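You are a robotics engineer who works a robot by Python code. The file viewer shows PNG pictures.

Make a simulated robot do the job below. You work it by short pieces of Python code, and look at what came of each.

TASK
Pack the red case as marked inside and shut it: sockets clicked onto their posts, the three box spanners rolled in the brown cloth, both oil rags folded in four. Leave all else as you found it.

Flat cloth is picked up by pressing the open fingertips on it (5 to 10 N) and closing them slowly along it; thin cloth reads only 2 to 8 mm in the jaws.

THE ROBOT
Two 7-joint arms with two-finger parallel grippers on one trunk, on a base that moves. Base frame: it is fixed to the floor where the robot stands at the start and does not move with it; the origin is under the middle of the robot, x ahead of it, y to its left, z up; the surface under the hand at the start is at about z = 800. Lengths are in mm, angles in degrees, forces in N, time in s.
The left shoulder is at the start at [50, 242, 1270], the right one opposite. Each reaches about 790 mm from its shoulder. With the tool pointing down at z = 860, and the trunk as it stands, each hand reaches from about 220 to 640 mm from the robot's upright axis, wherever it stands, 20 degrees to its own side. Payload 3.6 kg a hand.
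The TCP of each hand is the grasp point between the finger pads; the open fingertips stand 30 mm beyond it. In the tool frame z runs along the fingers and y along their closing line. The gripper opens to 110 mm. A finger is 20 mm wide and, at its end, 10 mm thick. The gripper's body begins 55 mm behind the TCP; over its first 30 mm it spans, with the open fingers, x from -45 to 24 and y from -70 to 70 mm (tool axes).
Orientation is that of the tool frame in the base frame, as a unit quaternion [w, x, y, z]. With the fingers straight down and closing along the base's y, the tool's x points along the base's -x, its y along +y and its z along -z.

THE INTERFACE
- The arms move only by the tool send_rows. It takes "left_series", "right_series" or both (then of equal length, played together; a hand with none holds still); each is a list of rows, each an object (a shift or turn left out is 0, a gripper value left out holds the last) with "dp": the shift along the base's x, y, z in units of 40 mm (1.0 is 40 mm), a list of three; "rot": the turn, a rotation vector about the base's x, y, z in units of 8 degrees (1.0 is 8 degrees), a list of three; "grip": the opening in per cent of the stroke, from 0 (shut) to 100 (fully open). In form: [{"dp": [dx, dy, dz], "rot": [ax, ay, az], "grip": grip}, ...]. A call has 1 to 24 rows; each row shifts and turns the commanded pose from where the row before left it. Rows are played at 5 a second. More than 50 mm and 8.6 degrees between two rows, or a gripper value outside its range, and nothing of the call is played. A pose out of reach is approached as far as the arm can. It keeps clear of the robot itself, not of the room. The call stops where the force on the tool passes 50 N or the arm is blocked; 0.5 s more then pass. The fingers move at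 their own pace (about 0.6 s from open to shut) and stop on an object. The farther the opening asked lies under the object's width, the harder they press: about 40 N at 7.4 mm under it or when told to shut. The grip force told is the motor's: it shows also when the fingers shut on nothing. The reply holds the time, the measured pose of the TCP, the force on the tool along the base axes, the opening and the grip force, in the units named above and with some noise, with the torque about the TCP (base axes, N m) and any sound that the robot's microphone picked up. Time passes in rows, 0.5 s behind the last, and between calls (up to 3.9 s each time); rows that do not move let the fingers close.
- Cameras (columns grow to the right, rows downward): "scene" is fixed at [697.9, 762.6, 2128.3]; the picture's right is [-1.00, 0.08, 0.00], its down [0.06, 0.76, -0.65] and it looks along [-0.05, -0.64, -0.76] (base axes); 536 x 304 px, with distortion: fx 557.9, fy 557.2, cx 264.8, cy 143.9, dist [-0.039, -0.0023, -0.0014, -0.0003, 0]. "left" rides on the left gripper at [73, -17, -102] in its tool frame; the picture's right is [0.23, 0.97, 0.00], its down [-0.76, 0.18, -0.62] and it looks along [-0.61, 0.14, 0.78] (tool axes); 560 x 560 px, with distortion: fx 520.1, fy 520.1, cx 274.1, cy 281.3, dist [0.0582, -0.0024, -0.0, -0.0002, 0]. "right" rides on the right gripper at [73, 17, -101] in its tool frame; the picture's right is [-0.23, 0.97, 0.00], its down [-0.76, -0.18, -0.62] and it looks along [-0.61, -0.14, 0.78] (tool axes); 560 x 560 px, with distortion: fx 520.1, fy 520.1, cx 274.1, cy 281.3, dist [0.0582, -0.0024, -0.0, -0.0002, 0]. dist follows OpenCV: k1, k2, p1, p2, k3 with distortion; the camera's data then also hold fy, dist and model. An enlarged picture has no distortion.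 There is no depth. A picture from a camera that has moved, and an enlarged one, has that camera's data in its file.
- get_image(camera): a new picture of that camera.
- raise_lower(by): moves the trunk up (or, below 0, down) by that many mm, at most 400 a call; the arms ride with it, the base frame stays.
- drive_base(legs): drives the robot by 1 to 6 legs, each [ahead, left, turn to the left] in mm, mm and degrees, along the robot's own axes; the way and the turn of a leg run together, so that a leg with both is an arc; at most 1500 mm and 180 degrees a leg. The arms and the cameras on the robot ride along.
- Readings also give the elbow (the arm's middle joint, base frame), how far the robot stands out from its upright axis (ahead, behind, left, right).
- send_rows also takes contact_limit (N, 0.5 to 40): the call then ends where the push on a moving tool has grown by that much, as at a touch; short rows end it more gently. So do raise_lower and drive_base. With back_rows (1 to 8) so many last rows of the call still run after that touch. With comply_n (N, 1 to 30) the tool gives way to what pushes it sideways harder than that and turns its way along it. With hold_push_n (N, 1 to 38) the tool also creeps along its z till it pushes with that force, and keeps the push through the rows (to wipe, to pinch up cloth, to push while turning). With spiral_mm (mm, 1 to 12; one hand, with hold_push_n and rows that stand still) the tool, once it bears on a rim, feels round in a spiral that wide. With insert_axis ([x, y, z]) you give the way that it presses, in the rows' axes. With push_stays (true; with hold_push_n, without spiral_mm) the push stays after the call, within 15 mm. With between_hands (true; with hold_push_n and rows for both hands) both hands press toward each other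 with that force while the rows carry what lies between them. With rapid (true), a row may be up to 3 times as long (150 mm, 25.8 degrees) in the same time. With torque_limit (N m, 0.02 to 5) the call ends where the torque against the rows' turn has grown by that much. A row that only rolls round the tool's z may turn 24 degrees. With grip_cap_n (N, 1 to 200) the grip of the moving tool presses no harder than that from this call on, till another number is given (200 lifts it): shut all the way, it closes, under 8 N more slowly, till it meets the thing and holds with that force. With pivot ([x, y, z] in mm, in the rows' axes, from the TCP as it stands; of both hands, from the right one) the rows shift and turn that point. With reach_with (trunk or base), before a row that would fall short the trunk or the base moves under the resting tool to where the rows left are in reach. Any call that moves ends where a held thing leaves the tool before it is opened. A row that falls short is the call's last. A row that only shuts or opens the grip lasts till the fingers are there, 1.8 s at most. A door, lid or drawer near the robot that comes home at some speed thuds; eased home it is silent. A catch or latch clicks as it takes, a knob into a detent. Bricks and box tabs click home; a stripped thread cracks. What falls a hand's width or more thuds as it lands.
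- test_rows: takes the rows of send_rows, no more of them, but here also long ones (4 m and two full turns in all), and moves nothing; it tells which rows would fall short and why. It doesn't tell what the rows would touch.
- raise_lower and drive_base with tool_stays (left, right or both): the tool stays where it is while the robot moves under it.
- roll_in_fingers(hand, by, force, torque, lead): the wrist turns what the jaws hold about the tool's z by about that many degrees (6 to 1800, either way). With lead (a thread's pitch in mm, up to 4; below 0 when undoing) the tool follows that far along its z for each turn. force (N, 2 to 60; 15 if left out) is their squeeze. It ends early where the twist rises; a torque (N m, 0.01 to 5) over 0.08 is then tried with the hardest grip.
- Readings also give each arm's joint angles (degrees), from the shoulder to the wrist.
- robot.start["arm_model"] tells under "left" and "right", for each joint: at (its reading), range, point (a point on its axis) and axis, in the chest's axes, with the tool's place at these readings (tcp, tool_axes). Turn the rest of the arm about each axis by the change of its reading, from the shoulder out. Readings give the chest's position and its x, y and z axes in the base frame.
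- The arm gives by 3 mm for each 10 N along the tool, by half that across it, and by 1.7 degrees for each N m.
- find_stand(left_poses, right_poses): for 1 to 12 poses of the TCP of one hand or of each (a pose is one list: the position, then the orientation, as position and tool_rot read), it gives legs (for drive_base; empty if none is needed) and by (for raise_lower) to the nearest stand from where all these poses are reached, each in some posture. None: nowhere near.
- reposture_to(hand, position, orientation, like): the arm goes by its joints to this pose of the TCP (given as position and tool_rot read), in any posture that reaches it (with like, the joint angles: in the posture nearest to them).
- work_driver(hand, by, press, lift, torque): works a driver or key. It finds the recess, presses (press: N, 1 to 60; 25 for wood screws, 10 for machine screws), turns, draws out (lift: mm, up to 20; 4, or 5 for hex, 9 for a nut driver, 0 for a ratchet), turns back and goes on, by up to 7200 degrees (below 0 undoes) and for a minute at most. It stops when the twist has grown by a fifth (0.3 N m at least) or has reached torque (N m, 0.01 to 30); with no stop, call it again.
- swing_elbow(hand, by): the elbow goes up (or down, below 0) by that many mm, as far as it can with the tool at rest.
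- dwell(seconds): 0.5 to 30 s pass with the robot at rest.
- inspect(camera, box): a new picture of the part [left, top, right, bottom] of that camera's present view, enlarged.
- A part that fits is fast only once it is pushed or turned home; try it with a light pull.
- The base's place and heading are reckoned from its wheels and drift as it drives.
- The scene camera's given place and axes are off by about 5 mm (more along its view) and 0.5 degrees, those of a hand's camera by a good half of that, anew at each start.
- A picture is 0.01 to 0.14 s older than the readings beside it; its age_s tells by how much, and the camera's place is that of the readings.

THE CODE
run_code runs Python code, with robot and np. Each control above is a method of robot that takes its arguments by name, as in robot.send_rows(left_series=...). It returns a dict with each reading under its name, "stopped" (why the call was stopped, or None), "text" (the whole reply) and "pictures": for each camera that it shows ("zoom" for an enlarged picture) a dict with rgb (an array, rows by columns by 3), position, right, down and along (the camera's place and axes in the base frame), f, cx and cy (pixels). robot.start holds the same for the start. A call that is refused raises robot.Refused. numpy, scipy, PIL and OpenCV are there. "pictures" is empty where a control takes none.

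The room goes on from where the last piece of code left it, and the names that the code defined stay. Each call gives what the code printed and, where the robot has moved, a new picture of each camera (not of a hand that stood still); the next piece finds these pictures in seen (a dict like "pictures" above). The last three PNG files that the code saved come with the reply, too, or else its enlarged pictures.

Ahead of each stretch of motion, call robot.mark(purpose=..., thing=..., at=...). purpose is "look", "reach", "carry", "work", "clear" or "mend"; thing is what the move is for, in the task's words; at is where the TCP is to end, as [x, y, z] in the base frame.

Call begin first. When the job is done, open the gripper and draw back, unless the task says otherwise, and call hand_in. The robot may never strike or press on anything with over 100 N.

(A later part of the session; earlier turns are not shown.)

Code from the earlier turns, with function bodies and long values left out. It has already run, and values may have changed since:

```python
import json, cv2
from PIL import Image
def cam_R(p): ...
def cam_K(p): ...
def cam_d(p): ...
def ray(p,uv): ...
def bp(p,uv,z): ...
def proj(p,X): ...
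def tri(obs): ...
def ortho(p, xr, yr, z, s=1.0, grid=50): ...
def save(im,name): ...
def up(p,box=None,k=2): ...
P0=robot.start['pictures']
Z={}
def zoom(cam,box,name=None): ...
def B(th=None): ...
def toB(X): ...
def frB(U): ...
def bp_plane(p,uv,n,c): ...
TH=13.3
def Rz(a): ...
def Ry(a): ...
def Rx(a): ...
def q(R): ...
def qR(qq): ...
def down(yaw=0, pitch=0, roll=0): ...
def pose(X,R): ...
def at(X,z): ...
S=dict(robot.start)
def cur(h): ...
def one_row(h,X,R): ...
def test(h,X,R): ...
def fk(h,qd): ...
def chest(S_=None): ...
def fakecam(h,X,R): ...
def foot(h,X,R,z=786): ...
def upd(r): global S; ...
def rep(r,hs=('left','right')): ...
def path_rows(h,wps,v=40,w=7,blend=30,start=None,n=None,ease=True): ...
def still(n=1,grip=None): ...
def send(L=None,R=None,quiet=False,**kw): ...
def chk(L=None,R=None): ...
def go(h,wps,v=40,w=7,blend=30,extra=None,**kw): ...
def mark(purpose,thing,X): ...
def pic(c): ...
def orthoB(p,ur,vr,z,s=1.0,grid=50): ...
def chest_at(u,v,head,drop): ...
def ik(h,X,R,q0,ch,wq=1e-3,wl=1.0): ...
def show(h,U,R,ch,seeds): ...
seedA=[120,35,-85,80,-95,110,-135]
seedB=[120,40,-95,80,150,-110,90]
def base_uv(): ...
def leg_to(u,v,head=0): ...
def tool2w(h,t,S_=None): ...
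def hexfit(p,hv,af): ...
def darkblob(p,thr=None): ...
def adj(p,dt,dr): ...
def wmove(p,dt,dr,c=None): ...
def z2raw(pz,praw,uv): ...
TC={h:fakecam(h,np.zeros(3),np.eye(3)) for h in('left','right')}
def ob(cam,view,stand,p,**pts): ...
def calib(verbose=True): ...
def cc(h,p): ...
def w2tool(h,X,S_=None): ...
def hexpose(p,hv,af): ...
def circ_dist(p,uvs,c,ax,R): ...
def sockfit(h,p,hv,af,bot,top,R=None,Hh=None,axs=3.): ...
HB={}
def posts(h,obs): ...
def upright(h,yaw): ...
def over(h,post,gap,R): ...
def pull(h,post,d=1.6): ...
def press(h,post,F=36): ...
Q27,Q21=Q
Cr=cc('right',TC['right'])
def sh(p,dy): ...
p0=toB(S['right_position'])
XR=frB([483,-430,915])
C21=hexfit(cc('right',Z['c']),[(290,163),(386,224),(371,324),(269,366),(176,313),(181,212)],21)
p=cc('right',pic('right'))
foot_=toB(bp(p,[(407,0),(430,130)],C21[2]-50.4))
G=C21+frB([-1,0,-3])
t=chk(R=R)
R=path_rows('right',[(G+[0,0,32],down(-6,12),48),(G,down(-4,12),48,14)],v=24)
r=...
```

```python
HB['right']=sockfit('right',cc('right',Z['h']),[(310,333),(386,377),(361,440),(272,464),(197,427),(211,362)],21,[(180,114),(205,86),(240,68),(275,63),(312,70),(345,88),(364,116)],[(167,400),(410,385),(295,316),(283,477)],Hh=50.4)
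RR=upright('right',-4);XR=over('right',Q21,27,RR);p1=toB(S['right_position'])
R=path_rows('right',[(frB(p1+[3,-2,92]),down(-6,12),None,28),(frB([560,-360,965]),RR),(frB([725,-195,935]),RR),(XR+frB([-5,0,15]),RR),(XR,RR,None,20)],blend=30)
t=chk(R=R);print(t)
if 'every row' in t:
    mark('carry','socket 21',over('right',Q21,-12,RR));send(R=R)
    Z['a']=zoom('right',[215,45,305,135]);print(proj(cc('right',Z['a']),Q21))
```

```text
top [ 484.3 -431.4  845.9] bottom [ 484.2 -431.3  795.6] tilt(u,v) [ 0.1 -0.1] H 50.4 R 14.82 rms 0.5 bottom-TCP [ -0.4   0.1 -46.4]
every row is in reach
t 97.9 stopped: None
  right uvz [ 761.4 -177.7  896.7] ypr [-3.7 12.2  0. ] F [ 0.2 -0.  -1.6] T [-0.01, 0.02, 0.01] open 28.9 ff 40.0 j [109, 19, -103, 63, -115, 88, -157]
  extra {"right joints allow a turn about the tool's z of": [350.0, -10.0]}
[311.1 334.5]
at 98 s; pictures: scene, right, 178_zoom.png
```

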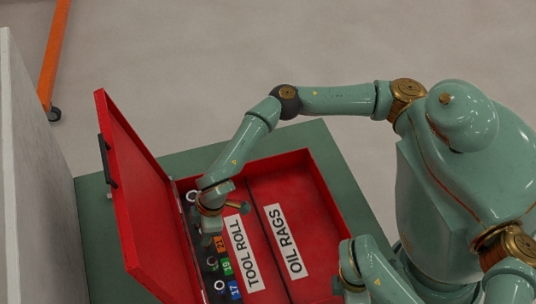

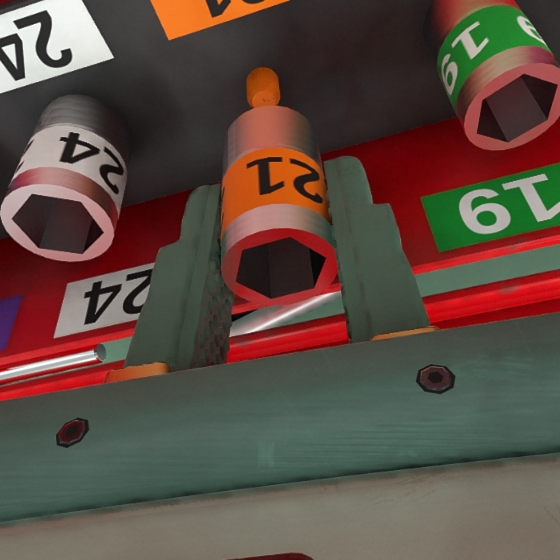

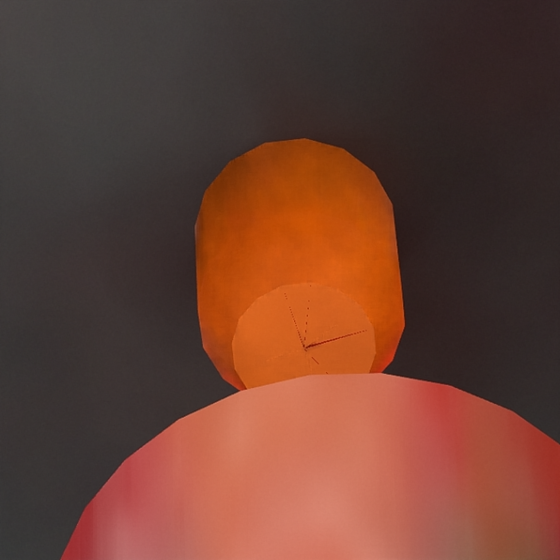

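```python
Z['gap1']=zoom('right',[215,255,365,375]);PG1=pic('right')
Q21b=bp(cc('right',Z['a']),(305,348),823.7);print(toB(Q21b))
r=press('right',Q21b);PG2=pic('right')
```

```text
[ 761.1 -179.4  823.7]
bottom [-0.5 -1.1 -0.9] None [0.2, -0.1, -1.3]
t 103.4 stopped: stopped in row 3 (right hand): it sank and bears again, or is held from two sides; the commanded pose is now the measured one
  right uvz [ 761.6 -178.8  857.4] ypr [-3.7 12.2 -0.2] F [-2.8  0.6  0.5] T [-0.04, 0.11, 0.02] open 28.9 ff 39.8 j [105, 18, -104, 61, -116, 84, -156]
  extra {'left_mean force': [-0.1, -0.05, 0.06], 'right_mean force': [1.32, 0.38, 8.56], "right joints allow a turn about the tool's z of": [340.0, -20.0], 'the right tool went since the first touch': [0.3, 0.3, -6.8], 'heard': 'snap', 'stopped in row 3 (right hand)': 'it sank and bears again, or is held from two sides; the commanded pose is now the measured one'}
bottom [  0.5   0.2 -12.7]
pull stopped in row 5 (right hand): the force on the tool changed by as much as was asked; the commanded pose now lies on the row's line, as far along as the tool got [ 0.2 -0.  -1. ] None bottom [  0.5   0.2 -12.7]
at 105 s; pictures: scene, right, 180_zoom.png
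```

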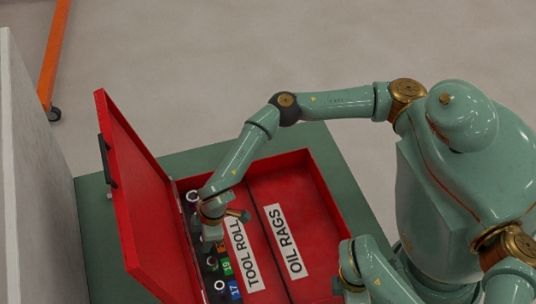

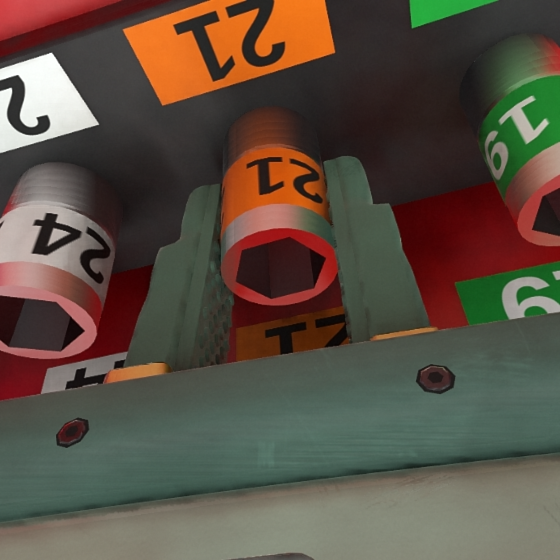

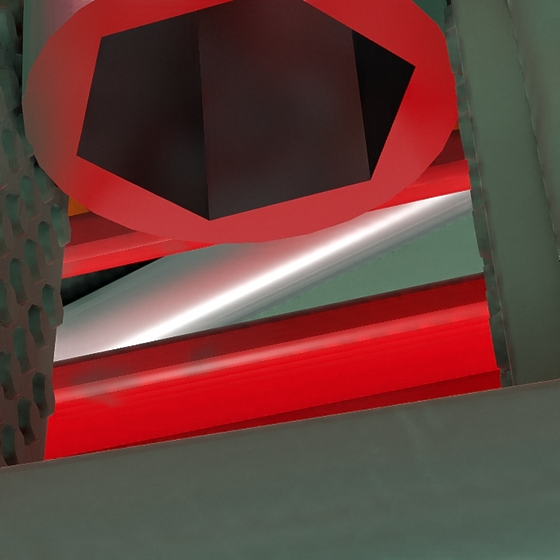

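```python
p=cc('right',Z['gap1'])
print(toB(bp(p,[(200,335),(470,210),(65,305),(160,258)],807)))
import os,glob
fs=sorted(glob.glob('*.png')+glob.glob('*/*.png'));print([f for f in fs if 'right' in f])
p=cc('right',Z['sp2a'])
for z in (814,817,820): print(z,toB(bp(p,[(100,225),(190,165),(327,298),(248,357)],z)).round(1).tolist())
print(toB(bp(cc('scene',Z['s_behind']),[(252,149),(258,170),(275,142),(278,164)],822)))
im=Image.open([f for f in fs if 'right' in f][-1]);print(im.info)
```

```text
[[ 920.3 -225.3  807. ]
 [ 902.  -176.7  807. ]
 [ 904.6 -243.1  807. ]
 [ 897.7 -224.9  807. ]]
['o_right.png', 'pics/000_right.png', 'pics/001_right.png', 'pics/015_right.png', 'pics/024_right.png', 'pics/032_right.png', 'pics/036_right.png', 'pics/038_right.png', 'pics/041_right.png', 'pics/046_right.png', 'pics/050_right.png', 'pics/053_right.png', 'pics/057_right.png', 'pics/061_right.png', 'pics/062_right.png', 'pics/069_right.png', 'pics/074_right.png', 'pics/075_right.png', 'pics/085_right.png', 'pics/089_right.png', 'pics/091_right.png', 'pics/097_right.png', 'pics/098_right.png', 'pics/104_right.png', 'pics/106_right.png', 'pics/108_right.png', 'pics/115_right.png', 'pics/122_right.png', 'pics/126_right.png', 'pics/129_right.png', 'pics/130_right.png', 'pics/137_right.png', 'pics/142_right.png', 'pics/144_right.png', 'pics/149_right.png', 'pics/155_right.png', 'pics/159_right.png', 'pics/164_right.png', 'pics/168_right.png', 'pics/169_right.png', 'pics/171_right.png', 'pics/175_right.png', 'pics/179_right.png', 'pics/181_right.png', 'pics/185_right.png', 'pics/186_right.png']
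814 [[806.3, -445.7, 814.0], [800.6, -429.3, 814.0], [827.8, -427.7, 814.0], [835.4, -444.0, 814.0]]
817 [[803.6, -443.0, 817.0], [798.0, -426.9, 817.0], [824.8, -425.3, 817.0], [832.1, -441.3, 817.0]]
820 [[801.0, -440.3, 820.0], [795.4, -424.5, 820.0], [821.7, -422.9, 820.0], [828.9, -438.6, 820.0]]
[[ 996.4 -437.5  822. ]
 [ 995.3 -422.   822. ]
 [ 983.4 -438.3  822. ]
 [ 984.  -422.6  822. ]]
{}
at 105 s; pictures: none, as the robot has not moved
```

```python
print(os.listdir('.'),os.listdir('pics')[:8])
im=Image.open('pics/091_right.png');print(im.info)
def oldcam(h,f,U,ypr):
    d=fakecam(h,frB(U),down(ypr[0],ypr[1],ypr[2]));d['rgb']=np.array(Image.open(f).convert('RGB'));return cc(h,d)
a=oldcam('right','pics/091_right.png',[676.5,-99.4,950.5],[11.5,20.1,.3])
b=oldcam('right','pics/159_right.png',[760.9,-318.7,891],[-3.1,13.8,0])
c_=oldcam('right','pics/129_right.png',[761.7,-248.3,882.6],[-3,20.4,.5])
ims=[orthoB(x,(800,1080),(-480,60),807,1.8,50) for x in(a,b,cc('right',PG1))]
save(np.vstack(ims),'a.png')
```

```text
['now.json', '.link', 'o_scene.png', '.new', 'a.png', '.mark', 'o_left.png', 'c.png', '.shown', 'o1.png', 'printed.txt', 'pics', 'o_right.png', 'b.png'] ['011_zoom.png', '001_scene.png', '088_left.png', '149_right.json', '142_left.json', '168_left.png', '015_scene.json', '175_scene.json']
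{}
at 105 s; pictures: a.png
```

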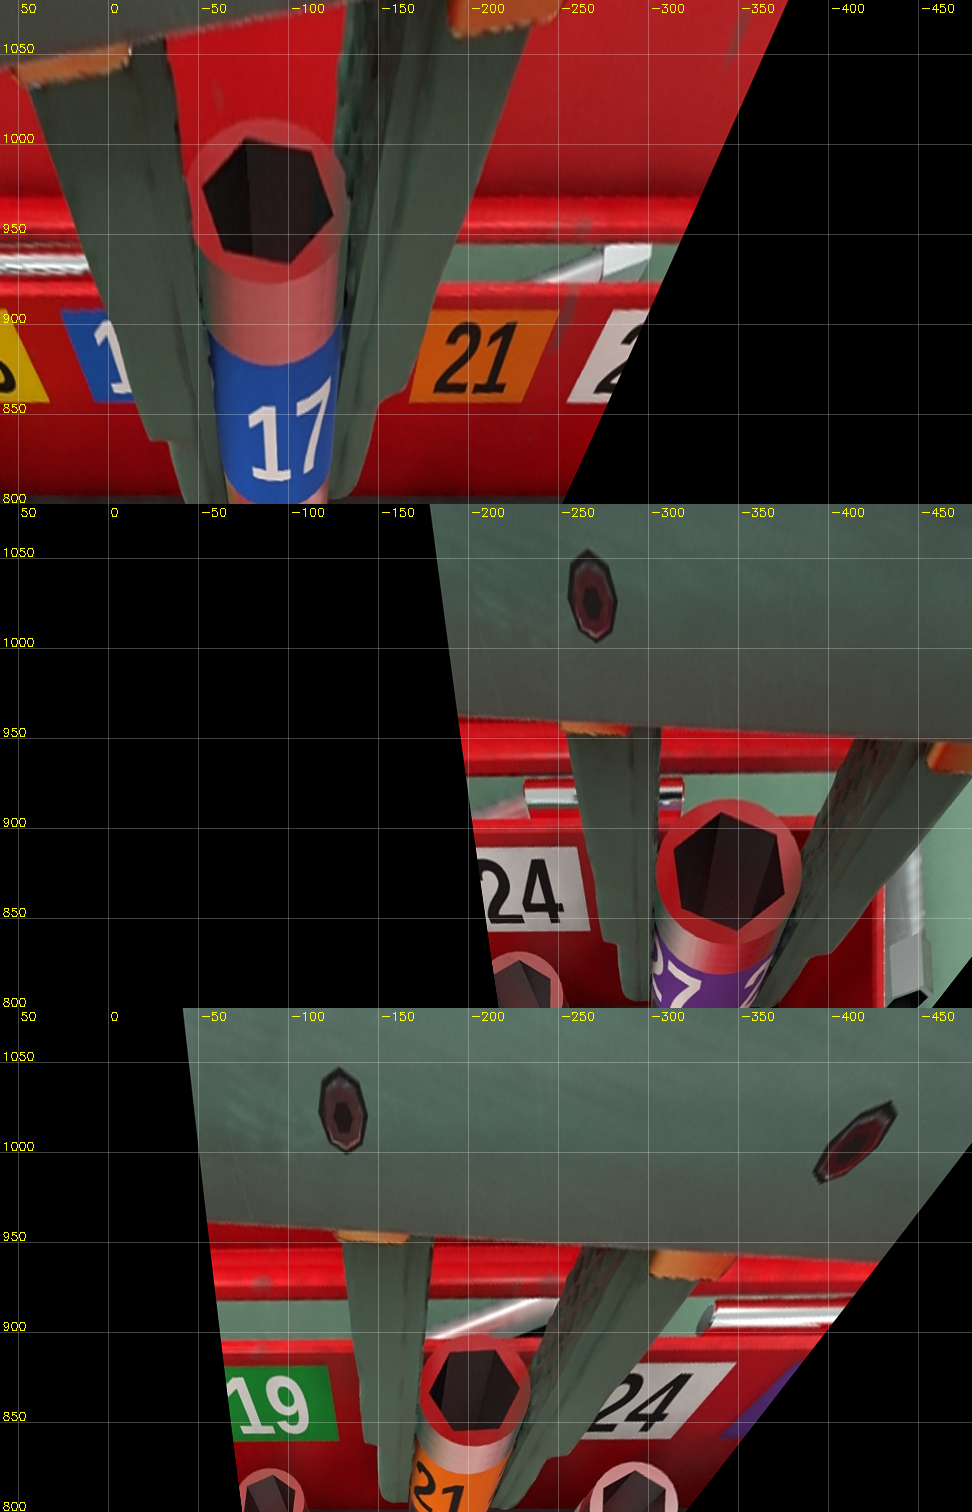

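```python
ps=cc('scene',P0['scene'])
save(orthoB(ps,(-300,1600),(-2000,-200),0,0.5,200),'a.png')
print('wall on bench',toB(bp(ps,[(74,177),(90,303)],800)))
print('wall foot',toB(bp(ps,[(50,120),(74,175),(8,28)],0)))
print('wall end', toB(bp_plane(ps,[(8,28),(50,120),(74,175),(0,28),(20,300)],B()[:,0],1100)))
print('caster',toB(bp(ps,[(56,121),(45,112)],0)),toB(bp(ps,[(45,110),(62,0)],150)))
z=zoom('scene',[0,0,180,200])
```

```text
wall on bench [[1083.3 -548.9  800. ]
 [1087.8 -129.8  800. ]]
wall foot [[ 1301.9 -1648.6     0. ]
 [ 1219.5 -1241.3     0. ]
 [ 1492.3 -2526.5     0. ]]
wall end [[1100.  -614.2 1309.6]
 [1100.  -641.6  961.4]
 [1100.  -644.   697.8]
 [1100.  -537.2 1366.4]
 [1100.   109.6 1320.1]]
caster [[ 1272.4 -1631.2     0. ]
 [ 1322.9 -1716.5     0. ]] [[ 1289.  -1568.7   150. ]
 [ 1127.3 -2482.    150. ]]
at 105 s; pictures: a.png
```

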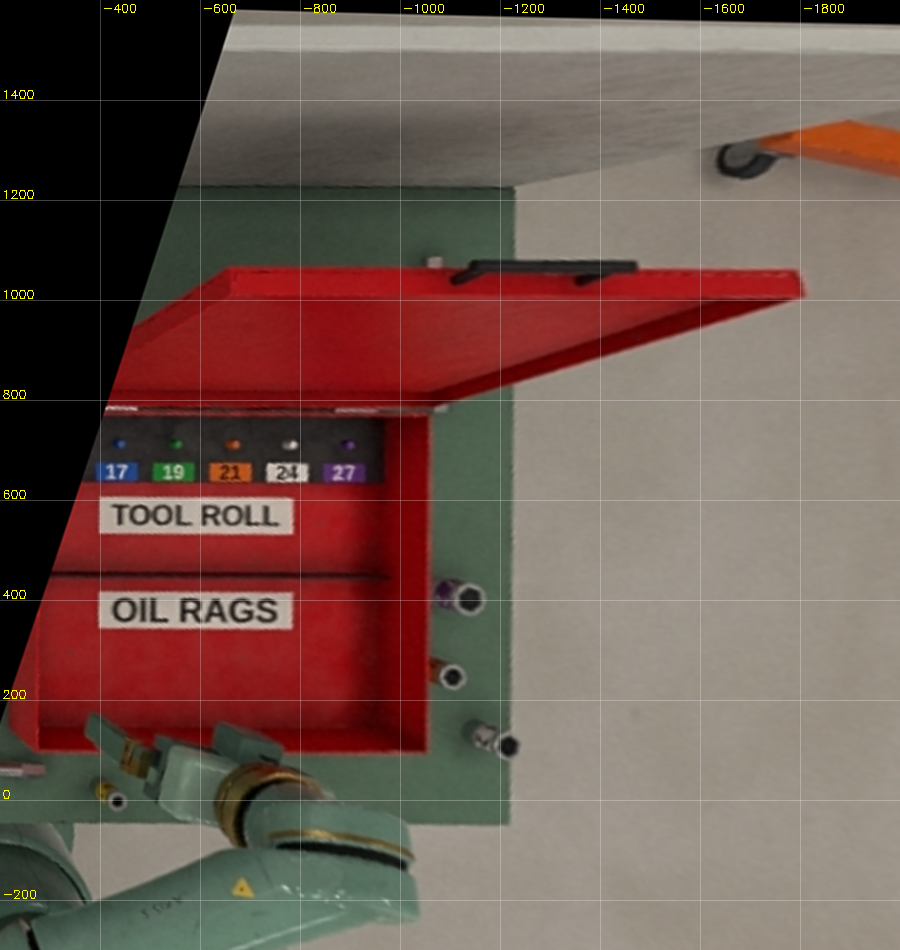

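```python
def showp(h,U,R,ch,seed):
    qq,e,el=ik(h,frB(U),R,seed,ch);p_,R_,pp,_=fk(h,qq);W=toB(ch[0]+pp@ch[1].T)
    print('  ',h,np.round(qq).astype(int).tolist(),'err %.1f'%e,'sh',W[1].round(),'elbow',W[3].round(),'wrist',W[5].round())
for st in [(560,-820,60),(600,-830,70),(620,-850,60),(660,-880,70)]:
    ch=chest_at(*st,170);print(st)
    showp('right',[925,-270,822],down(110,38),ch,seedA);showp('right',[925,-270,822],down(110,38),ch,seedB)
    showp('right',[985,-440,930],down(105,30),ch,seedA)
    showp('left',[880,-431,825],down(0,35),ch,seedB)
ch=chest_at(0,385,0,170);print('cloth')
for sd in(seedA,seedB):showp('right',[470,330,825],down(90,38),ch,sd)
showp('left',[470,400,825],down(-90,35),ch,seedB)
```

```text
(560, -820, 60)
   right [111, 17, -128, 78, -90, 22, -172] err 7.6 sh [ 821. -852. 1098.] elbow [1033. -622. 1119.] wrist [ 959. -385.  970.]
   right [71, 19, -60, 76, 78, -71, 15] err 0.0 sh [ 821. -852. 1098.] elbow [1021. -663.  947.] wrist [ 965. -380.  972.]
   right [137, 46, -133, 115, -97, 42, -172] err 0.1 sh [ 821. -852. 1098.] elbow [1106. -780. 1208.] wrist [1010. -532. 1095.]
   left [74, 14, -78, 101, 71, -78, 46] err 0.0 sh [ 402. -610. 1098.] elbow [ 495. -350.  950.] wrist [ 771. -431.  981.]
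(600, -830, 70)
   right [109, 31, -123, 90, -115, 29, -153] err 0.0 sh [ 862. -816. 1098.] elbow [1090. -601. 1111.] wrist [ 965. -380.  972.]
   right [66, 31, -57, 90, 73, -73, 28] err 0.0 sh [ 862. -816. 1098.] elbow [1073. -647.  940.] wrist [ 965. -380.  972.]
   right [124, 65, -114, 127, -119, 63, -166] err 0.0 sh [ 862. -816. 1098.] elbow [1169. -769. 1140.] wrist [1010. -532. 1095.]
   left [75, 9, -81, 97, 75, -75, 37] err 0.0 sh [ 408. -650. 1098.] elbow [ 487. -383.  955.] wrist [ 771. -431.  981.]
(620, -850, 60)
   right [107, 8, -123, 70, -92, 28, -172] err 0.1 sh [ 881. -882. 1098.] elbow [1056. -622. 1102.] wrist [ 965. -380.  972.]
   right [75, 11, -66, 70, 75, -68, 21] err 0.0 sh [ 881. -882. 1098.] elbow [1049. -657.  959.] wrist [ 965. -380.  972.]
   right [125, 41, -117, 115, -111, 53, -161] err 0.0 sh [ 881. -882. 1098.] elbow [1160. -764. 1178.] wrist [1010. -532. 1095.]
   left [70, 26, -73, 110, 73, -79, 41] err 0.0 sh [ 462. -640. 1098.] elbow [ 491. -369.  942.] wrist [ 771. -431.  981.]
(660, -880, 70)
   right [107, 18, -120, 78, -110, 32, -155] err 0.0 sh [ 922. -866. 1098.] elbow [1095. -604. 1100.] wrist [ 965. -380.  972.]
   right [70, 18, -59, 78, 69, -73, 29] err 0.0 sh [ 922. -866. 1098.] elbow [1079. -644.  942.] wrist [ 965. -380.  972.]
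   right [123, 49, -114, 121, -121, 61, -153] err 0.0 sh [ 922. -866. 1098.] elbow [1201. -738. 1163.] wrist [1010. -532. 1095.]
   left [72, 20, -74, 102, 79, -76, 28] err 0.0 sh [ 468. -700. 1098.] elbow [ 484. -427.  946.] wrist [ 771. -431.  981.]
cloth
   right [126, 21, -147, 110, -164, -11, -104] err 15.2 sh [ 103.  143. 1098.] elbow [ 387.   46. 1189.] wrist [466. 214. 967.]
   right [64, 38, -63, 110, 102, -78, -8] err 0.0 sh [ 103.  143. 1098.] elbow [313. -28. 941.] wrist [470. 213. 975.]
   left [68, 31, -68, 107, 98, -80, -1] err 0.0 sh [ 103.  627. 1098.] elbow [339. 764. 944.] wrist [470. 509. 981.]
at 105 s; pictures: none, as the robot has not moved
```

```python
print(S['stands out'],S['robot x, y, heading'])
ch=chest();b=base_uv()
def rel(a,l,z): return frB([b[0],b[1],0])+Rz(TH+b[2])@np.array([a,l,z])
T2=rel(490,-235,1030);R2=down(38,30)
qB,e,el=ik('right',T2,R2,[100,50,-85,110,100,-90,50],ch,wq=3e-3);print(qB,e,el,toB(T2))
for U,R1 in [([660,-230,985],down(0,35)),([680,-215,975],down(0,30)),([640,-240,1000],down(5,45))]:
    qA,e,el=ik('right',frB(U),R1,S['right_joint angles'],ch,wq=1e-2,wl=.3);print(U,qA,e)
    dev=[];P=[]
    for t in np.linspace(0,1,11):
        p_,R_,pp,_=fk('right',qA+(qB-qA)*t);X=ch[0]+ch[1]@p_;a=frB(U);d=T2-a;s=np.clip((X-a)@d/(d@d),0,1);dev.append(np.linalg.norm(X-a-s*d));P.append(toB(X))
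    print('  dev',np.round(dev),'max u',np.max(P,0),'min',np.min(P,0))
for st in [(500,-850,62),(480,-850,58)]:
    c2=chest_at(*st,170);print(st)
    showp('right',[925,-270,822],down(110,38),c2,seedB);showp('right',[945,-500,1030],down(100,30),c2,seedB);showp('left',[885,-431,825],down(0,35),c2,seedB)
```

```text
[710.0, 310.0, 510.0, 390.0] [89.8, -14.9, 13.1]
[106.3  68.  -73.1 124.7 119.1 -92.1  47.9] 0.001499128422186175 [ 330.6 -551.9 1112.9] [ 573.1 -271.9 1030. ]
[660, -230, 985] [ 119.6   47.5 -101.4  115.8 -139.    87.5 -132.4] 0.0029263432111149637
  dev [  0.  71. 136. 186. 218. 230. 218. 183. 127.  61.   0.] max u [ 681.1  -86.  1200.2] min [ 572.5 -271.9  984.8]
[680, -215, 975] [ 119.1   41.9 -102.3  107.  -132.6   86.4 -136. ] 0.0024491135885975836
  dev [  0.  72. 137. 188. 221. 232. 219. 182. 126.  61.   0.] max u [ 693.9  -76.3 1196.5] min [ 573.2 -271.9  975. ]
[640, -240, 1000] [ 117.2   55.6  -98.2  126.7 -149.4   84.9 -130.8] 0.0036960947898130344
  dev [  0.  69. 131. 178. 210. 222. 211. 177. 122.  59.   0.] max u [ 667.6  -97.6 1202.5] min [ 546.1 -271.9  992.6]
(500, -850, 62)
   right [75, 19, -58, 61, 86, -68, 0] err 0.0 sh [ 762. -872. 1098.] elbow [ 961. -669.  967.] wrist [ 965. -380.  972.]
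   right [105, 62, -72, 119, 117, -93, 47] err 0.0 sh [ 762. -872. 1098.] elbow [1074. -847. 1110.] wrist [ 962. -594. 1194.]
   left [81, 2, -82, 78, 77, -68, 33] err 0.0 sh [ 335. -646. 1098.] elbow [ 488. -398.  983.] wrist [ 776. -431.  981.]
(480, -850, 58)
   right [79, 12, -60, 48, 91, -66, -10] err 0.0 sh [ 740. -891. 1098.] elbow [ 927. -667.  984.] wrist [ 965. -380.  972.]
   right [103, 56, -71, 112, 117, -93, 42] err 0.0 sh [ 740. -891. 1098.] elbow [1051. -855. 1107.] wrist [ 962. -594. 1194.]
   left [81, 4, -81, 78, 76, -68, 34] err 0.0 sh [ 330. -635. 1098.] elbow [ 489. -391.  982.] wrist [ 776. -431.  981.]
at 105 s; pictures: none, as the robot has not moved
```

```python
for U,R1,U2,R2 in [([650,-235,985],down(25,40),[580,-260,1030],down(42,42)),([660,-225,985],down(28,45),[590,-250,1030],down(42,45)),([670,-215,985],down(25,45),[600,-240,1040],down(42,50))]:
    T2=frB(U2);qB,e2,el=ik('right',T2,R2,[100,50,-85,110,100,-90,50],ch,wq=3e-3)
    qA,e,el=ik('right',frB(U),R1,S['right_joint angles'],ch,wq=1e-2,wl=.3);print(U,qA,e,qB,e2)
    dev=[];P=[]
    for t in np.linspace(0,1,11):
        p_,R_,pp,_=fk('right',qA+(qB-qA)*t);X=ch[0]+ch[1]@p_;a=frB(U);d=T2-a;s=np.clip((X-a)@d/(d@d),0,1);dev.append(np.linalg.norm(X-a-s*d));P.append(toB(X))
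    print('  dev',np.round(dev),'max u',np.max(P,0),'min',np.min(P,0))
    p0=toB(S['right_position'])
    print(chk(R=path_rows('right',[(frB(p0+[-10,0,70]),down(-4,14),44,28),(frB(U),R1,60)],blend=30)))
```

```text
[650, -235, 985] [ 114.5   58.4  -96.8  119.4 -128.7   68.2 -155.2] 0.002417564542805397 [ 97.4  72.3 -67.4 128.2 109.  -75.   37.1] 0.0023464870378211724
  dev [  0.  61. 112. 149. 173. 185. 179. 156. 114.  59.   0.] max u [ 663.9 -127.6 1181.9] min [ 580. -260.  985.]
every row is in reach
[660, -225, 985] [ 111.6   58.6  -95.5  119.1 -130.7   61.6 -154.2] 0.0025127291907741105 [ 95.8  71.  -67.1 127.8 104.8 -71.1  37. ] 0.0022637061774828694
  dev [  0.  57. 103. 137. 160. 171. 167. 146. 108.  57.   0.] max u [ 666.6 -128.2 1173.6] min [ 590. -250.  985.]
every row is in reach
[670, -215, 985] [ 111.5   55.3  -95.5  117.5 -134.4   64.1 -149.7] 0.0026245816788713046 [ 94.6  70.3 -66.2 127.6 100.4 -65.6  36.5] 0.00225304945729193
  dev [  0.  57. 101. 131. 151. 161. 157. 139. 105.  57.   0.] max u [ 670.  -116.3 1174.9] min [ 592. -240.  985.]
every row is in reach
at 105 s; pictures: scene
```

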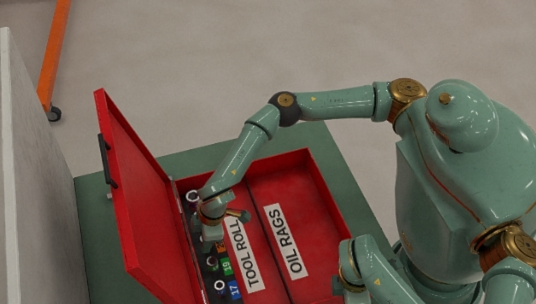

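```python
U=[655,-230,985];R1=down(26,42);T2=frB([585,-255,1030]);R2=down(42,42)
mark('clear','socket 21',frB(U))
send(R=still(1,44)+path_rows('right',[(frB(p0+[-10,0,70]),down(-4,14),44,28),(frB(U),R1,56)],blend=30))
qB,e2,el=ik('right',T2,R2,[100,50,-85,110,100,-90,50],chest(),wq=3e-3)
mark('reach','box spanner behind the lid',T2)
try:
    r=upd(robot.reposture_to(hand='right',position=[float(a) for a in T2],orientation=q(R2),like=[float(a) for a in qB]));rep(r)
except robot.Refused as e: print('refused',e)
print(S['stands out'])
```

```text
t 107.7 stopped: None
  right uvz [ 654.6 -230.1  985.6] ypr [26.  42.   0.3] F [ 0.2  0.5 -0.3] T [-0.03, 0.01, -0.03] open 56.2 ff 0.1 j [116, 58, -99, 119, -129, 64, -154]
  extra {"right joints allow a turn about the tool's z of": [360.0, -20.0]}
t 112.7 stopped: None
  left uvz [ 521.7  150.2 1010. ] ypr [-14.7   0.   -0.3] F [-0.4  0.1  0. ] T [0.0, -0.06, 0.01] open 49.9 ff 0.0 j [124, 46, -94, 119, 145, -113, 94]
  right uvz [ 585.  -254.7 1030.3] ypr [42.2 42.   0.1] F [-0.5 -0.1  0.4] T [0.0, -0.02, -0.03] open 56.2 ff 0.1 j [97, 71, -67, 127, 109, -76, 38]
[550.0, 310.0, 510.0, 600.0]
at 113 s; pictures: scene, right
```

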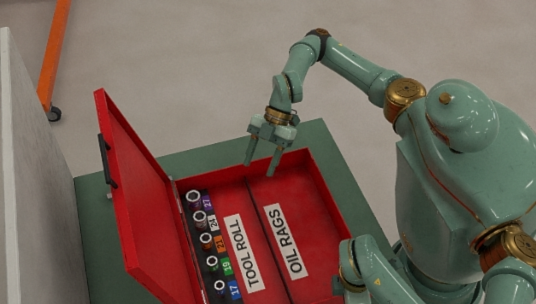

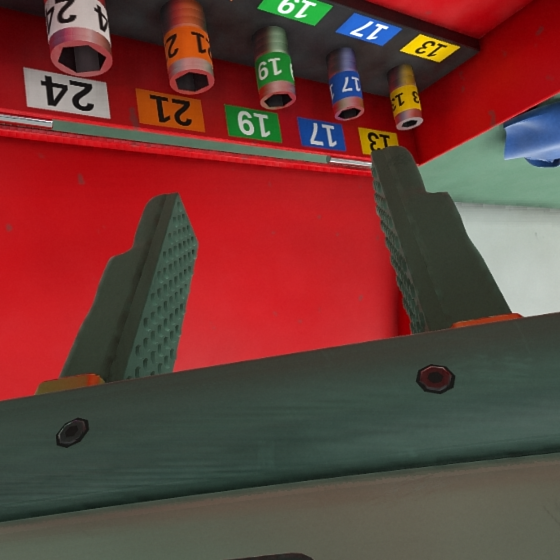

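```python
def legs_via(stands):
    x,y,hd=S['robot x, y, heading'];p=np.array([x,y,0.]);out=[]
    for u,v,h_ in stands:
        d=frB([u,v,0])-p;turn=TH+h_-hd;l=Rz(-(hd+turn/2))@d;a=np.radians(turn)/2
        if abs(a)>1e-6:l=l*a/np.sin(a)
        out.append([float(l[0]),float(l[1]),float(turn)]);p=p+d;hd+=turn
    return out
def trace(legs):
    x,y,hd=S['robot x, y, heading'];p=np.array([x,y,0.]);P=[]
    for a,l,t in legs:
        for i in range(20):
            hd+=t/40;p=p+Rz(hd)@np.array([a,l,0])/20;hd+=t/40;P.append([*toB(p)[:2],hd-TH])
    return np.array(P)
legs=legs_via([(-50,-520,12),(130,-850,42),(490,-860,60)]);T=trace(legs)
print(np.round(legs),'leg',np.linalg.norm(T[:,:2]-[340,-482],axis=1).min(),'corner',np.linalg.norm(T[:,:2]-[290,-535],axis=1).min(),T[::6])
mark('reach','box spanner behind the lid',frB([930,-536,1030]))
r=upd(robot.drive_base(legs=legs));rep(r);print(base_uv())
```

```text
[[-183. -469.   12.]
 [  11. -380.   30.]
 [ 220. -287.   18.]] leg 376.1635272419544 corner 315.87750392245806 [[  74.7  -58.6    0.4]
 [  25.3 -201.5    4.1]
 [ -14.9 -347.2    7.7]
 [ -45.8 -495.2   11.4]
 [ -21.7 -610.7   19.5]
 [  27.6 -713.4   28.5]
 [  92.3 -807.2   37.5]
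 [ 183.5 -858.7   44.7]
 [ 291.5 -868.5   50.1]
 [ 400.  -868.1   55.5]]
t 121.9 stopped: None
  left uvz [ 553.5 -381.3 1010. ] ypr [43.9 -0.  -0.3] F [-0.1 -0.1  0.3] T [0.01, 0.0, 0.01] open 49.9 ff 0.1 j [124, 46, -94, 119, 145, -113, 94]
  right uvz [ 932.7 -537.1 1030. ] ypr [100.7  42.1   0.1] F [-0.2 -0.1  0.1] T [0.0, -0.01, -0.02] open 56.2 ff 0.1 j [97, 71, -67, 127, 108, -76, 38]
[ 478.7 -850.7   59.1]
at 122 s; pictures: scene, right, left
```

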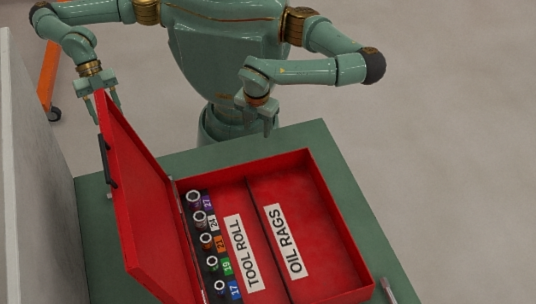

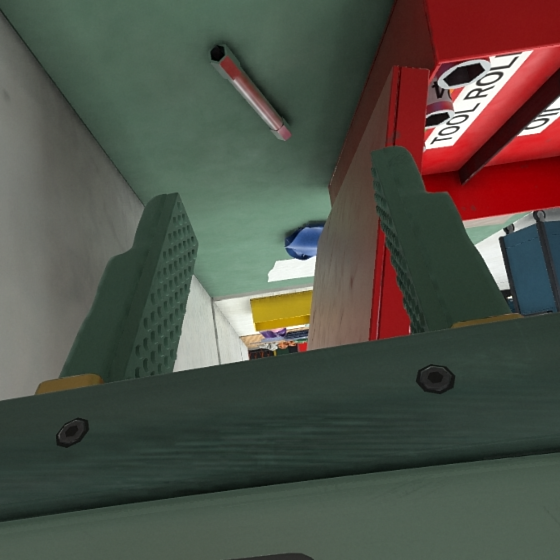

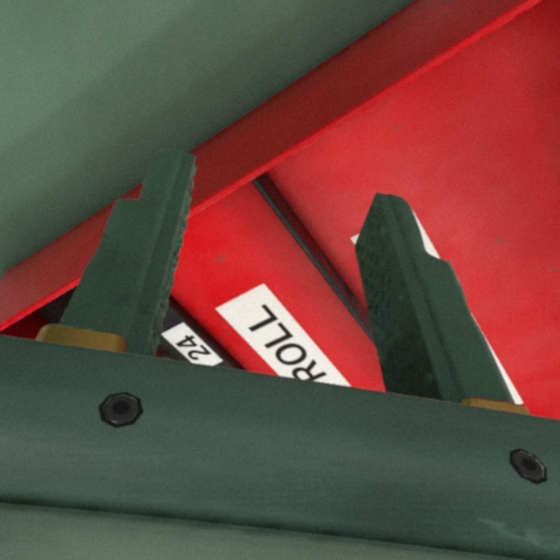

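```python
PR=pic('right');PL=pic('left');PS=pic('scene')
Z['a']=zoom('right',[190,30,310,150]);Z['b']=zoom('right',[300,0,500,200]);Z['s']=zoom('scene',[20,0,200,130])
```

```text
at 122 s; pictures: 200_zoom.png, 201_zoom.png, 202_zoom.png
```

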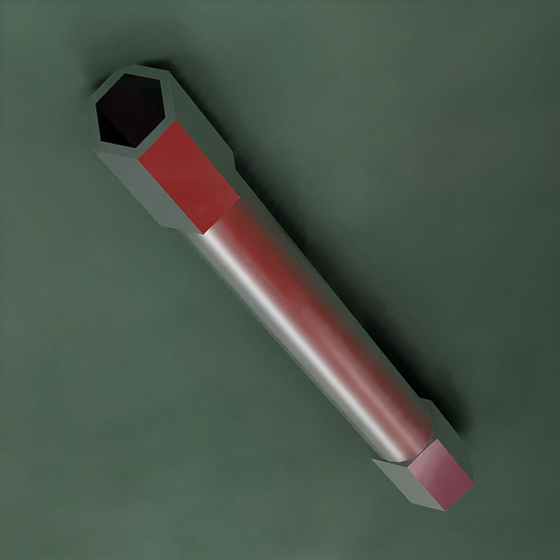

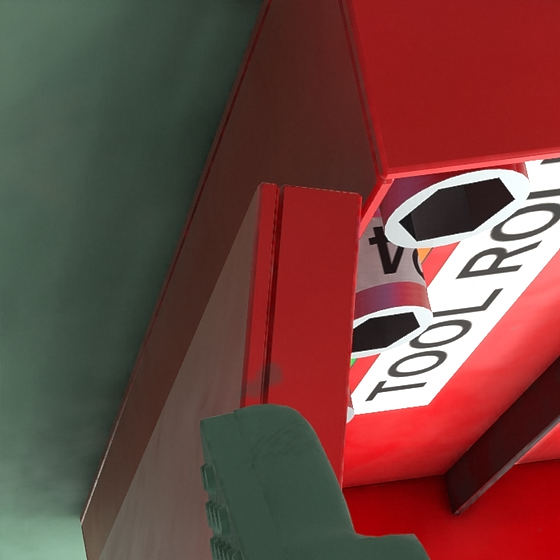

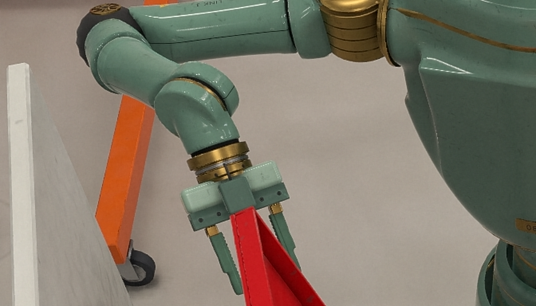

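```python
p=cc('right',Z['a'])
for z in(816,819,822):
    A=toB(bp(p,[(138,159),(176,121),(240,198),(204,234)],z));Bq=toB(bp(p,[(407,468),(437,438),(474,483),(445,511)],z))
    e0=(A[0]+A[1])/2;e1=(Bq[2]+Bq[3])/2;print(z,e0,e1,'L',np.linalg.norm(e1-e0).round(1),'AF',(np.linalg.norm(A[0]-A[1])*3**.5).round(1),(np.linalg.norm(Bq[0]-Bq[1])*3**.5).round(1),'dir',np.degrees(np.arctan2(*(e1-e0)[[1,0]])).round(1),'hexlen',np.linalg.norm(A[2]-A[1]).round(1))
p=cc('right',Z['b']);c=toB(bp(p,(383,177),882));print('case corner',c,'back foot',toB(bp(p,[(265,0),(80,522)],797)))
print('lid',toB(bp_plane(p,[(260,183),(360,194),(240,408),(342,485)],B()[:,1],c[1])))
p=cc('right',PR);print('lid top',toB(bp_plane(p,[(372,335),(410,333)],B()[:,1],c[1])))
print('wall',toB(bp(p,[(5,20),(140,200),(213,298)],797)))
p=cc('left',PL);print('left: case wall foot',toB(bp(p,[(410,2),(196,147),(5,275)],801)),'divider top',toB(bp(p,[(257,180),(365,330)],829)))
```

```text
816 [ 936.  -298.1  816. ] [ 878.1 -147.8  816. ] L 161.1 AF 20.1 23.9 dir 111.1 hexlen 26.3
819 [ 936.1 -302.6  819. ] [ 878.9 -154.2  819. ] L 159.1 AF 19.9 23.6 dir 111.1 hexlen 26.0
822 [ 936.1 -307.2  822. ] [ 879.6 -160.7  822. ] L 157.1 AF 19.6 23.4 dir 111.1 hexlen 25.7
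case corner [ 803.2 -365.9  882. ] back foot [[ 801.6 -316.   797. ]
 [ 803.8   83.2  797. ]]
lid [[ 831.2 -365.9  879.6]
 [ 809.2 -365.9  885.4]
 [ 845.8 -365.9  932.2]
 [ 827.1 -365.9  952.9]]
lid top [[ 874.8 -365.9 1045.1]
 [ 852.8 -365.9 1047.2]]
wall [[1078.1 -340.5  797. ]
 [1075.    26.3  797. ]
 [1066.7  971.3  797. ]]
left: case wall foot [[ 485.7 -358.1  801. ]
 [ 630.4 -357.7  801. ]
 [ 812.4 -355.5  801. ]] divider top [[ 602.4 -329.5  829. ]
 [ 605.2 -183.3  829. ]]
at 122 s; pictures: none, as the robot has not moved
```

```python
d3=frB([np.cos(np.radians(111.1)),np.sin(np.radians(111.1)),0]);E3=frB([936.1,-301.5,808]);R3=down(111.1,38)
def grasp_tcp(Pc,R,ztable,clear=2):
    """TCP so that the fingers' middle line meets Pc and the lowest fingertip corner stays `clear` over the table"""
    z=R[:,2];low=-(30*z[2])+10*abs(R[2,0]);zt=ztable+clear+low
    return np.array(Pc)+z*((zt-Pc[2])/z[2])
G3=grasp_tcp(E3+d3*60,R3,797);print(toB(G3))
XR=G3-R3[:,2]*85
R=path_rows('right',[(frB([955,-420,950]),down(108,39),50),(XR,R3,46,28)],v=34)
L=path_rows('left',[(frB([700,-428,955]),down(0,28),56)],n=len(R))
t=chk(L,R);print(t)
if 'every row' in t:
    mark('reach','box spanner behind the lid',G3);send(L,R);print(toB(S['right_elbow']),toB(S['left_elbow']))
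    Z['a']=zoom('right',[170,0,390,220])
```

```text
[ 920.3 -260.7  828.8]
every row is in reach
t 124.4 stopped: None
  left uvz [ 699.8 -428.2  955.6] ypr [ 0.3 28.1 -0.1] F [-0.2 -0.3  0.2] T [0.05, -0.01, 0.05] open 55.8 ff 0.0 j [97, 33, -77, 120, 103, -90, 54]
  right uvz [ 938.4 -309.7  895.1] ypr [111.   38.   -0.2] F [-0.2  0.3  0.4] T [-0.03, -0.03, -0.01] open 46.0 ff 0.1 j [87, 27, -71, 69, 101, -69, 3]
  extra {"left joints allow a turn about the tool's z of": [230.0, -120.0], "right joints allow a turn about the tool's z of": [170.0, -170.0]}
[ 988.5 -708.5 1026.9] [ 344.3 -326.  1070.9]
at 124 s; pictures: scene, right, left, 205_zoom.png
```

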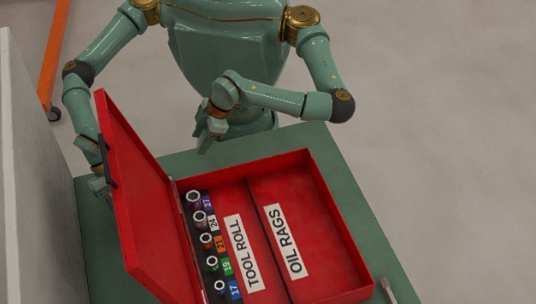

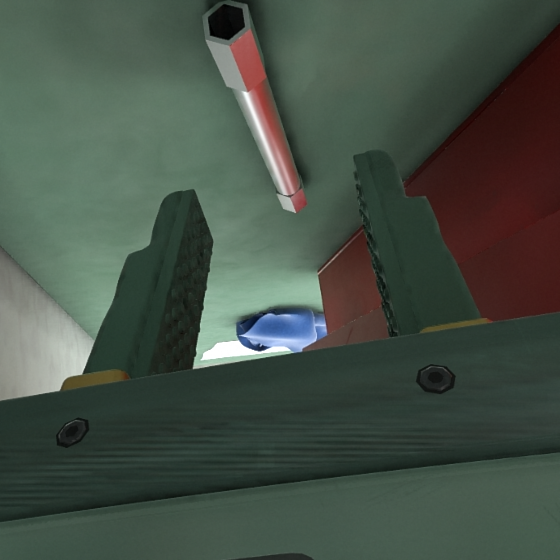

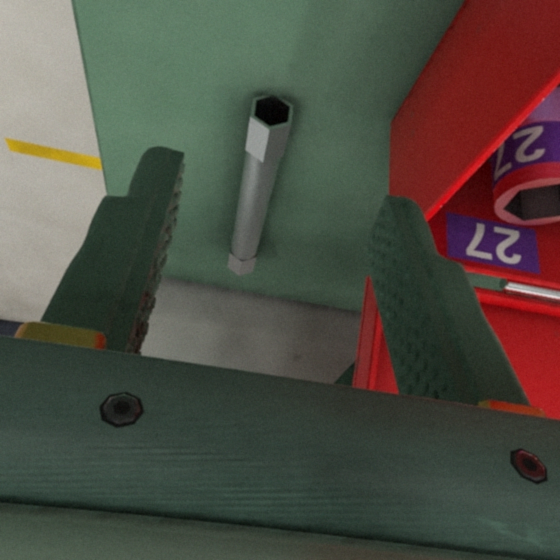

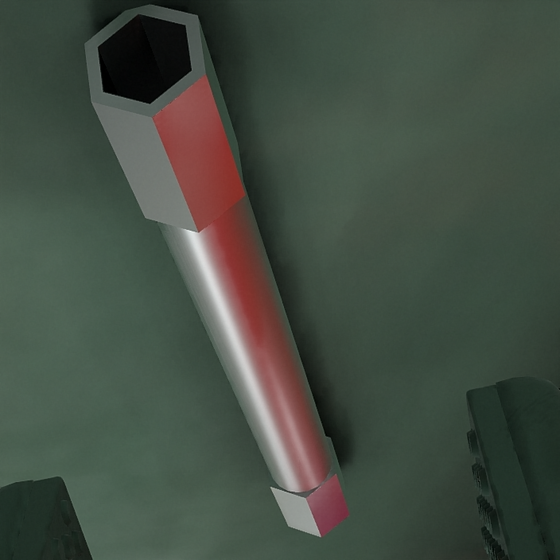

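```python
p=cc('right',Z['a'])
for z in(814,817,820):
    A=toB(bp(p,[(152,117),(206,74),(245,193),(198,232)],z));Bq=toB(bp(p,[(307,496),(337,474),(351,514),(322,537)],z+2))
    e0=(A[0]+A[1])/2;e1=(Bq[2]+Bq[3])/2;print(z,e0,e1,'L',np.linalg.norm(e1-e0).round(1),'AF',(np.linalg.norm(A[0]-A[1])*3**.5).round(1),(np.linalg.norm(Bq[0]-Bq[1])*3**.5).round(1),'dir',np.degrees(np.arctan2(*(e1-e0)[[1,0]])).round(1))
n=d3
Hh=toB(bp_plane(p,[(99,48),(139,14),(186,24),(192,70),(151,103),(103,92)],n,frB([936,-300,817])@n));print(Hh,Hh.mean(0),np.linalg.norm(Hh-Hh.mean(0),axis=1))
print('tube',toB(bp(p,[((166+246)/2,(240+200)/2),((276+330)/2,(484+465)/2)],807)))
Z['b']=zoom('left',[170,85,370,285])
```

```text
814 [ 935.9 -292.9  814. ] [ 880.6 -151.3  816. ] L 152.0 AF 17.3 20.2 dir 111.3
817 [ 936.7 -296.5  817. ] [ 882.8 -158.6  819. ] L 148.0 AF 16.9 19.7 dir 111.3
820 [ 937.5 -300.1  820. ] [ 885.1 -165.9  822. ] L 144.1 AF 16.4 19.2 dir 111.3
[[ 945.8 -296.2  809.9]
 [ 940.6 -298.2  806.4]
 [ 935.3 -300.3  809.6]
 [ 935.4 -300.2  816.3]
 [ 940.6 -298.2  819.5]
 [ 946.  -296.1  816.3]] [ 940.6 -298.2  813. ] [6.4 6.6 6.6 6.5 6.5 6.6]
tube [[ 926.2 -257.   807. ]
 [ 889.6 -161.3  807. ]]
at 124 s; pictures: 207_zoom.png
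```

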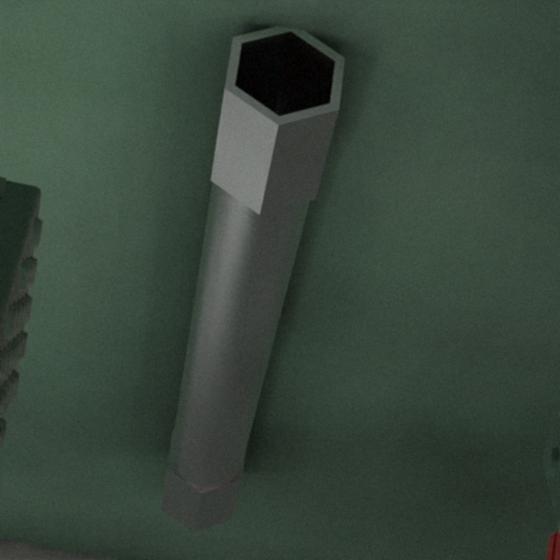

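```python
def load(name):
    d=json.load(open(f'pics/{name}.json'));return d
print(load('200_zoom'))
```

```text
{'position': [1065.1, -426.8, 1056.9], 'right': [-0.9581, -0.2428, 0.152], 'down': [0.1012, 0.2095, 0.9725], 'along': [-0.2679, 0.9472, -0.1762], 'f': 2437.4, 'cx': 392.1, 'cy': 1167.1, 'age_s': 0.087}
at 124 s; pictures: none, as the robot has not moved
```

```python
def load(name,h=None):
    d=json.load(open(f'pics/{name}.json'));d={k:(np.array(v) if isinstance(v,list) else v) for k,v in d.items()};d['rgb']=np.array(Image.open(f'pics/{name}.png').convert('RGB'))
    return cc(h,d) if h else d
a=load('200_zoom','right');b=cc('right',Z['a'])
En,e=tri([(a,(131,110)),(b,np.mean([(99,48),(139,14),(186,24),(192,70),(151,103),(103,92)],0))]);print(toB(En),e)
for ua,ub in [((138,159),(152,117)),((204,234),(198,232)),((407,468),(307,496)),((445,511),(322,537)),((474,483),(351,514))]:
    X,e=tri([(a,ua),(b,ub)]);print(toB(X),e)
```

```text
[ 939.1 -289.1  804.5] [0.6, 0.6]
[ 939.3 -289.6  814. ] [0.5, 0.5]
[ 929.6 -265.1  814.4] [0.3, 0.3]
[ 890.2 -163.   813.9] [0.7, 0.7]
[ 880.5 -137.   813.4] [0.5, 0.5]
[ 873.2 -140.5  809.1] [0.4, 0.4]
at 124 s; pictures: none, as the robot has not moved
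```

```python
E3=frB([939.1,-289.1,804.5]);F3=frB([880.5,-137,804.5]);d3=(F3-E3)/np.linalg.norm(F3-E3);R3=down(111.1,38)
G3=grasp_tcp(E3+d3*70,R3,795,0.5);print(toB(G3))
R=path_rows('right',[(G3-R3[:,2]*20+[0,0,4],R3,44),(G3+[0,0,7],R3,44,16)],v=28)
print(chk(R=R));mark('reach','box spanner behind the lid',G3)
r=send(R=R)
r=send(R=path_rows('right',[(G3-[0,0,3],R3)],v=3,ease=False),contact_limit=3)
print(toB(S['right_elbow']))
```

```text
[ 919.8 -238.9  825.3]
every row is in reach
t 125.7 stopped: None
  right uvz [ 919.8 -239.4  833.1] ypr [111.1  37.7  -0. ] F [-0.4  0.1  0. ] T [-0.01, -0.04, -0.02] open 42.9 ff 0.1 j [86, 5, -67, 32, 101, -63, -19]
  extra {"right joints allow a turn about the tool's z of": [190.0, -150.0]}
t 127.5 stopped: stopped in row 4 (right hand): the force on the tool changed by as much as was asked; the commanded pose now lies on the row's line, as far along as the tool got
  right uvz [ 919.8 -239.1  823.8] ypr [111.   38.2   0.2] F [0.  0.2 0.1] T [-0.02, 0.0, 0.01] open 42.9 ff 0.0 j [86, 4, -66, 30, 101, -62, -21]
  extra {"right joints allow a turn about the tool's z of": [190.0, -150.0], 'stopped in row 4 (right hand)': "the force on the tool changed by as much as was asked; the commanded pose now lies on the row's line, as far along as the tool got"}
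[ 895.6 -627.8 1011.7]
at 127 s; pictures: scene, right
```

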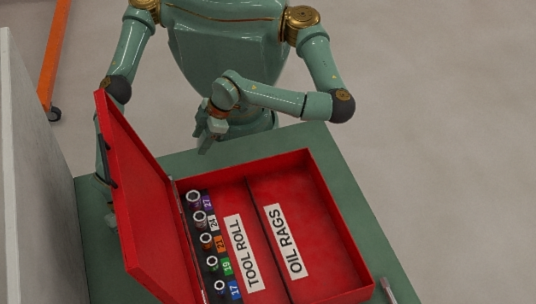

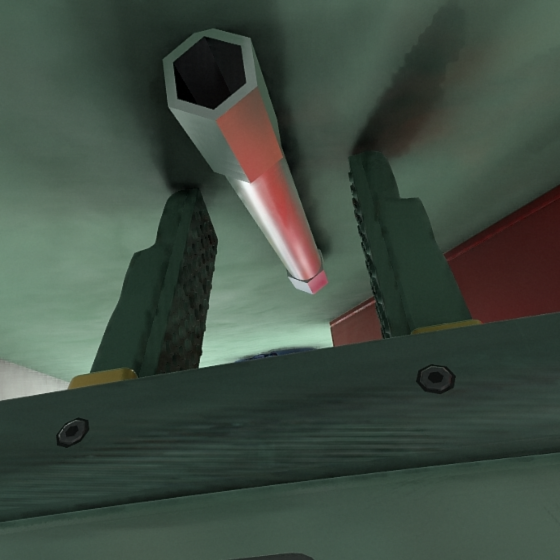

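```python
r=send(R=still(1,0));H3=dict(S)
Z['h3']=zoom('right',[130,10,430,310])
if 10<r['right_opening']<20:
    p0=cur('right')[0];XR=frB([925,-600,1040])
    R=path_rows('right',[(p0-R3[:,2]*25+[0,0,15],R3,None,22),(frB([962,-400,935]),R3),(frB([955,-520,1010]),down(106,38)),(XR,down(104,38))],v=36)
    t=chk(R=R);print(t)
    if 'every row' in t:
        mark('carry','box spanner',XR);send(R=R);print(toB(S['right_elbow']))
```

```text
t 128.1 stopped: None
  right uvz [ 919.9 -239.2  823.9] ypr [111.   38.2   0.2] F [-0.1  0.2 -0.1] T [0.01, 0.0, 0.0] open 17.9 ff 39.7 j [86, 5, -66, 30, 101, -62, -21]
  extra {'left_mean force': [-0.13, -0.34, 0.1], 'right_mean force': [-0.08, 0.02, 0.09], "right joints allow a turn about the tool's z of": [190.0, -150.0]}
every row is in reach
t 131.3 stopped: None
  right uvz [ 925.4 -599.6 1039.8] ypr [104.1  38.   -0. ] F [-0.4  0.1 -1. ] T [-0.04, -0.06, -0.03] open 17.9 ff 40.3 j [96, 80, -60, 134, 121, -82, 35]
  extra {"right joints allow a turn about the tool's z of": [140.0, -210.0]}
[1043.2 -973.2 1101. ]
at 131 s; pictures: scene, right, 213_zoom.png
```

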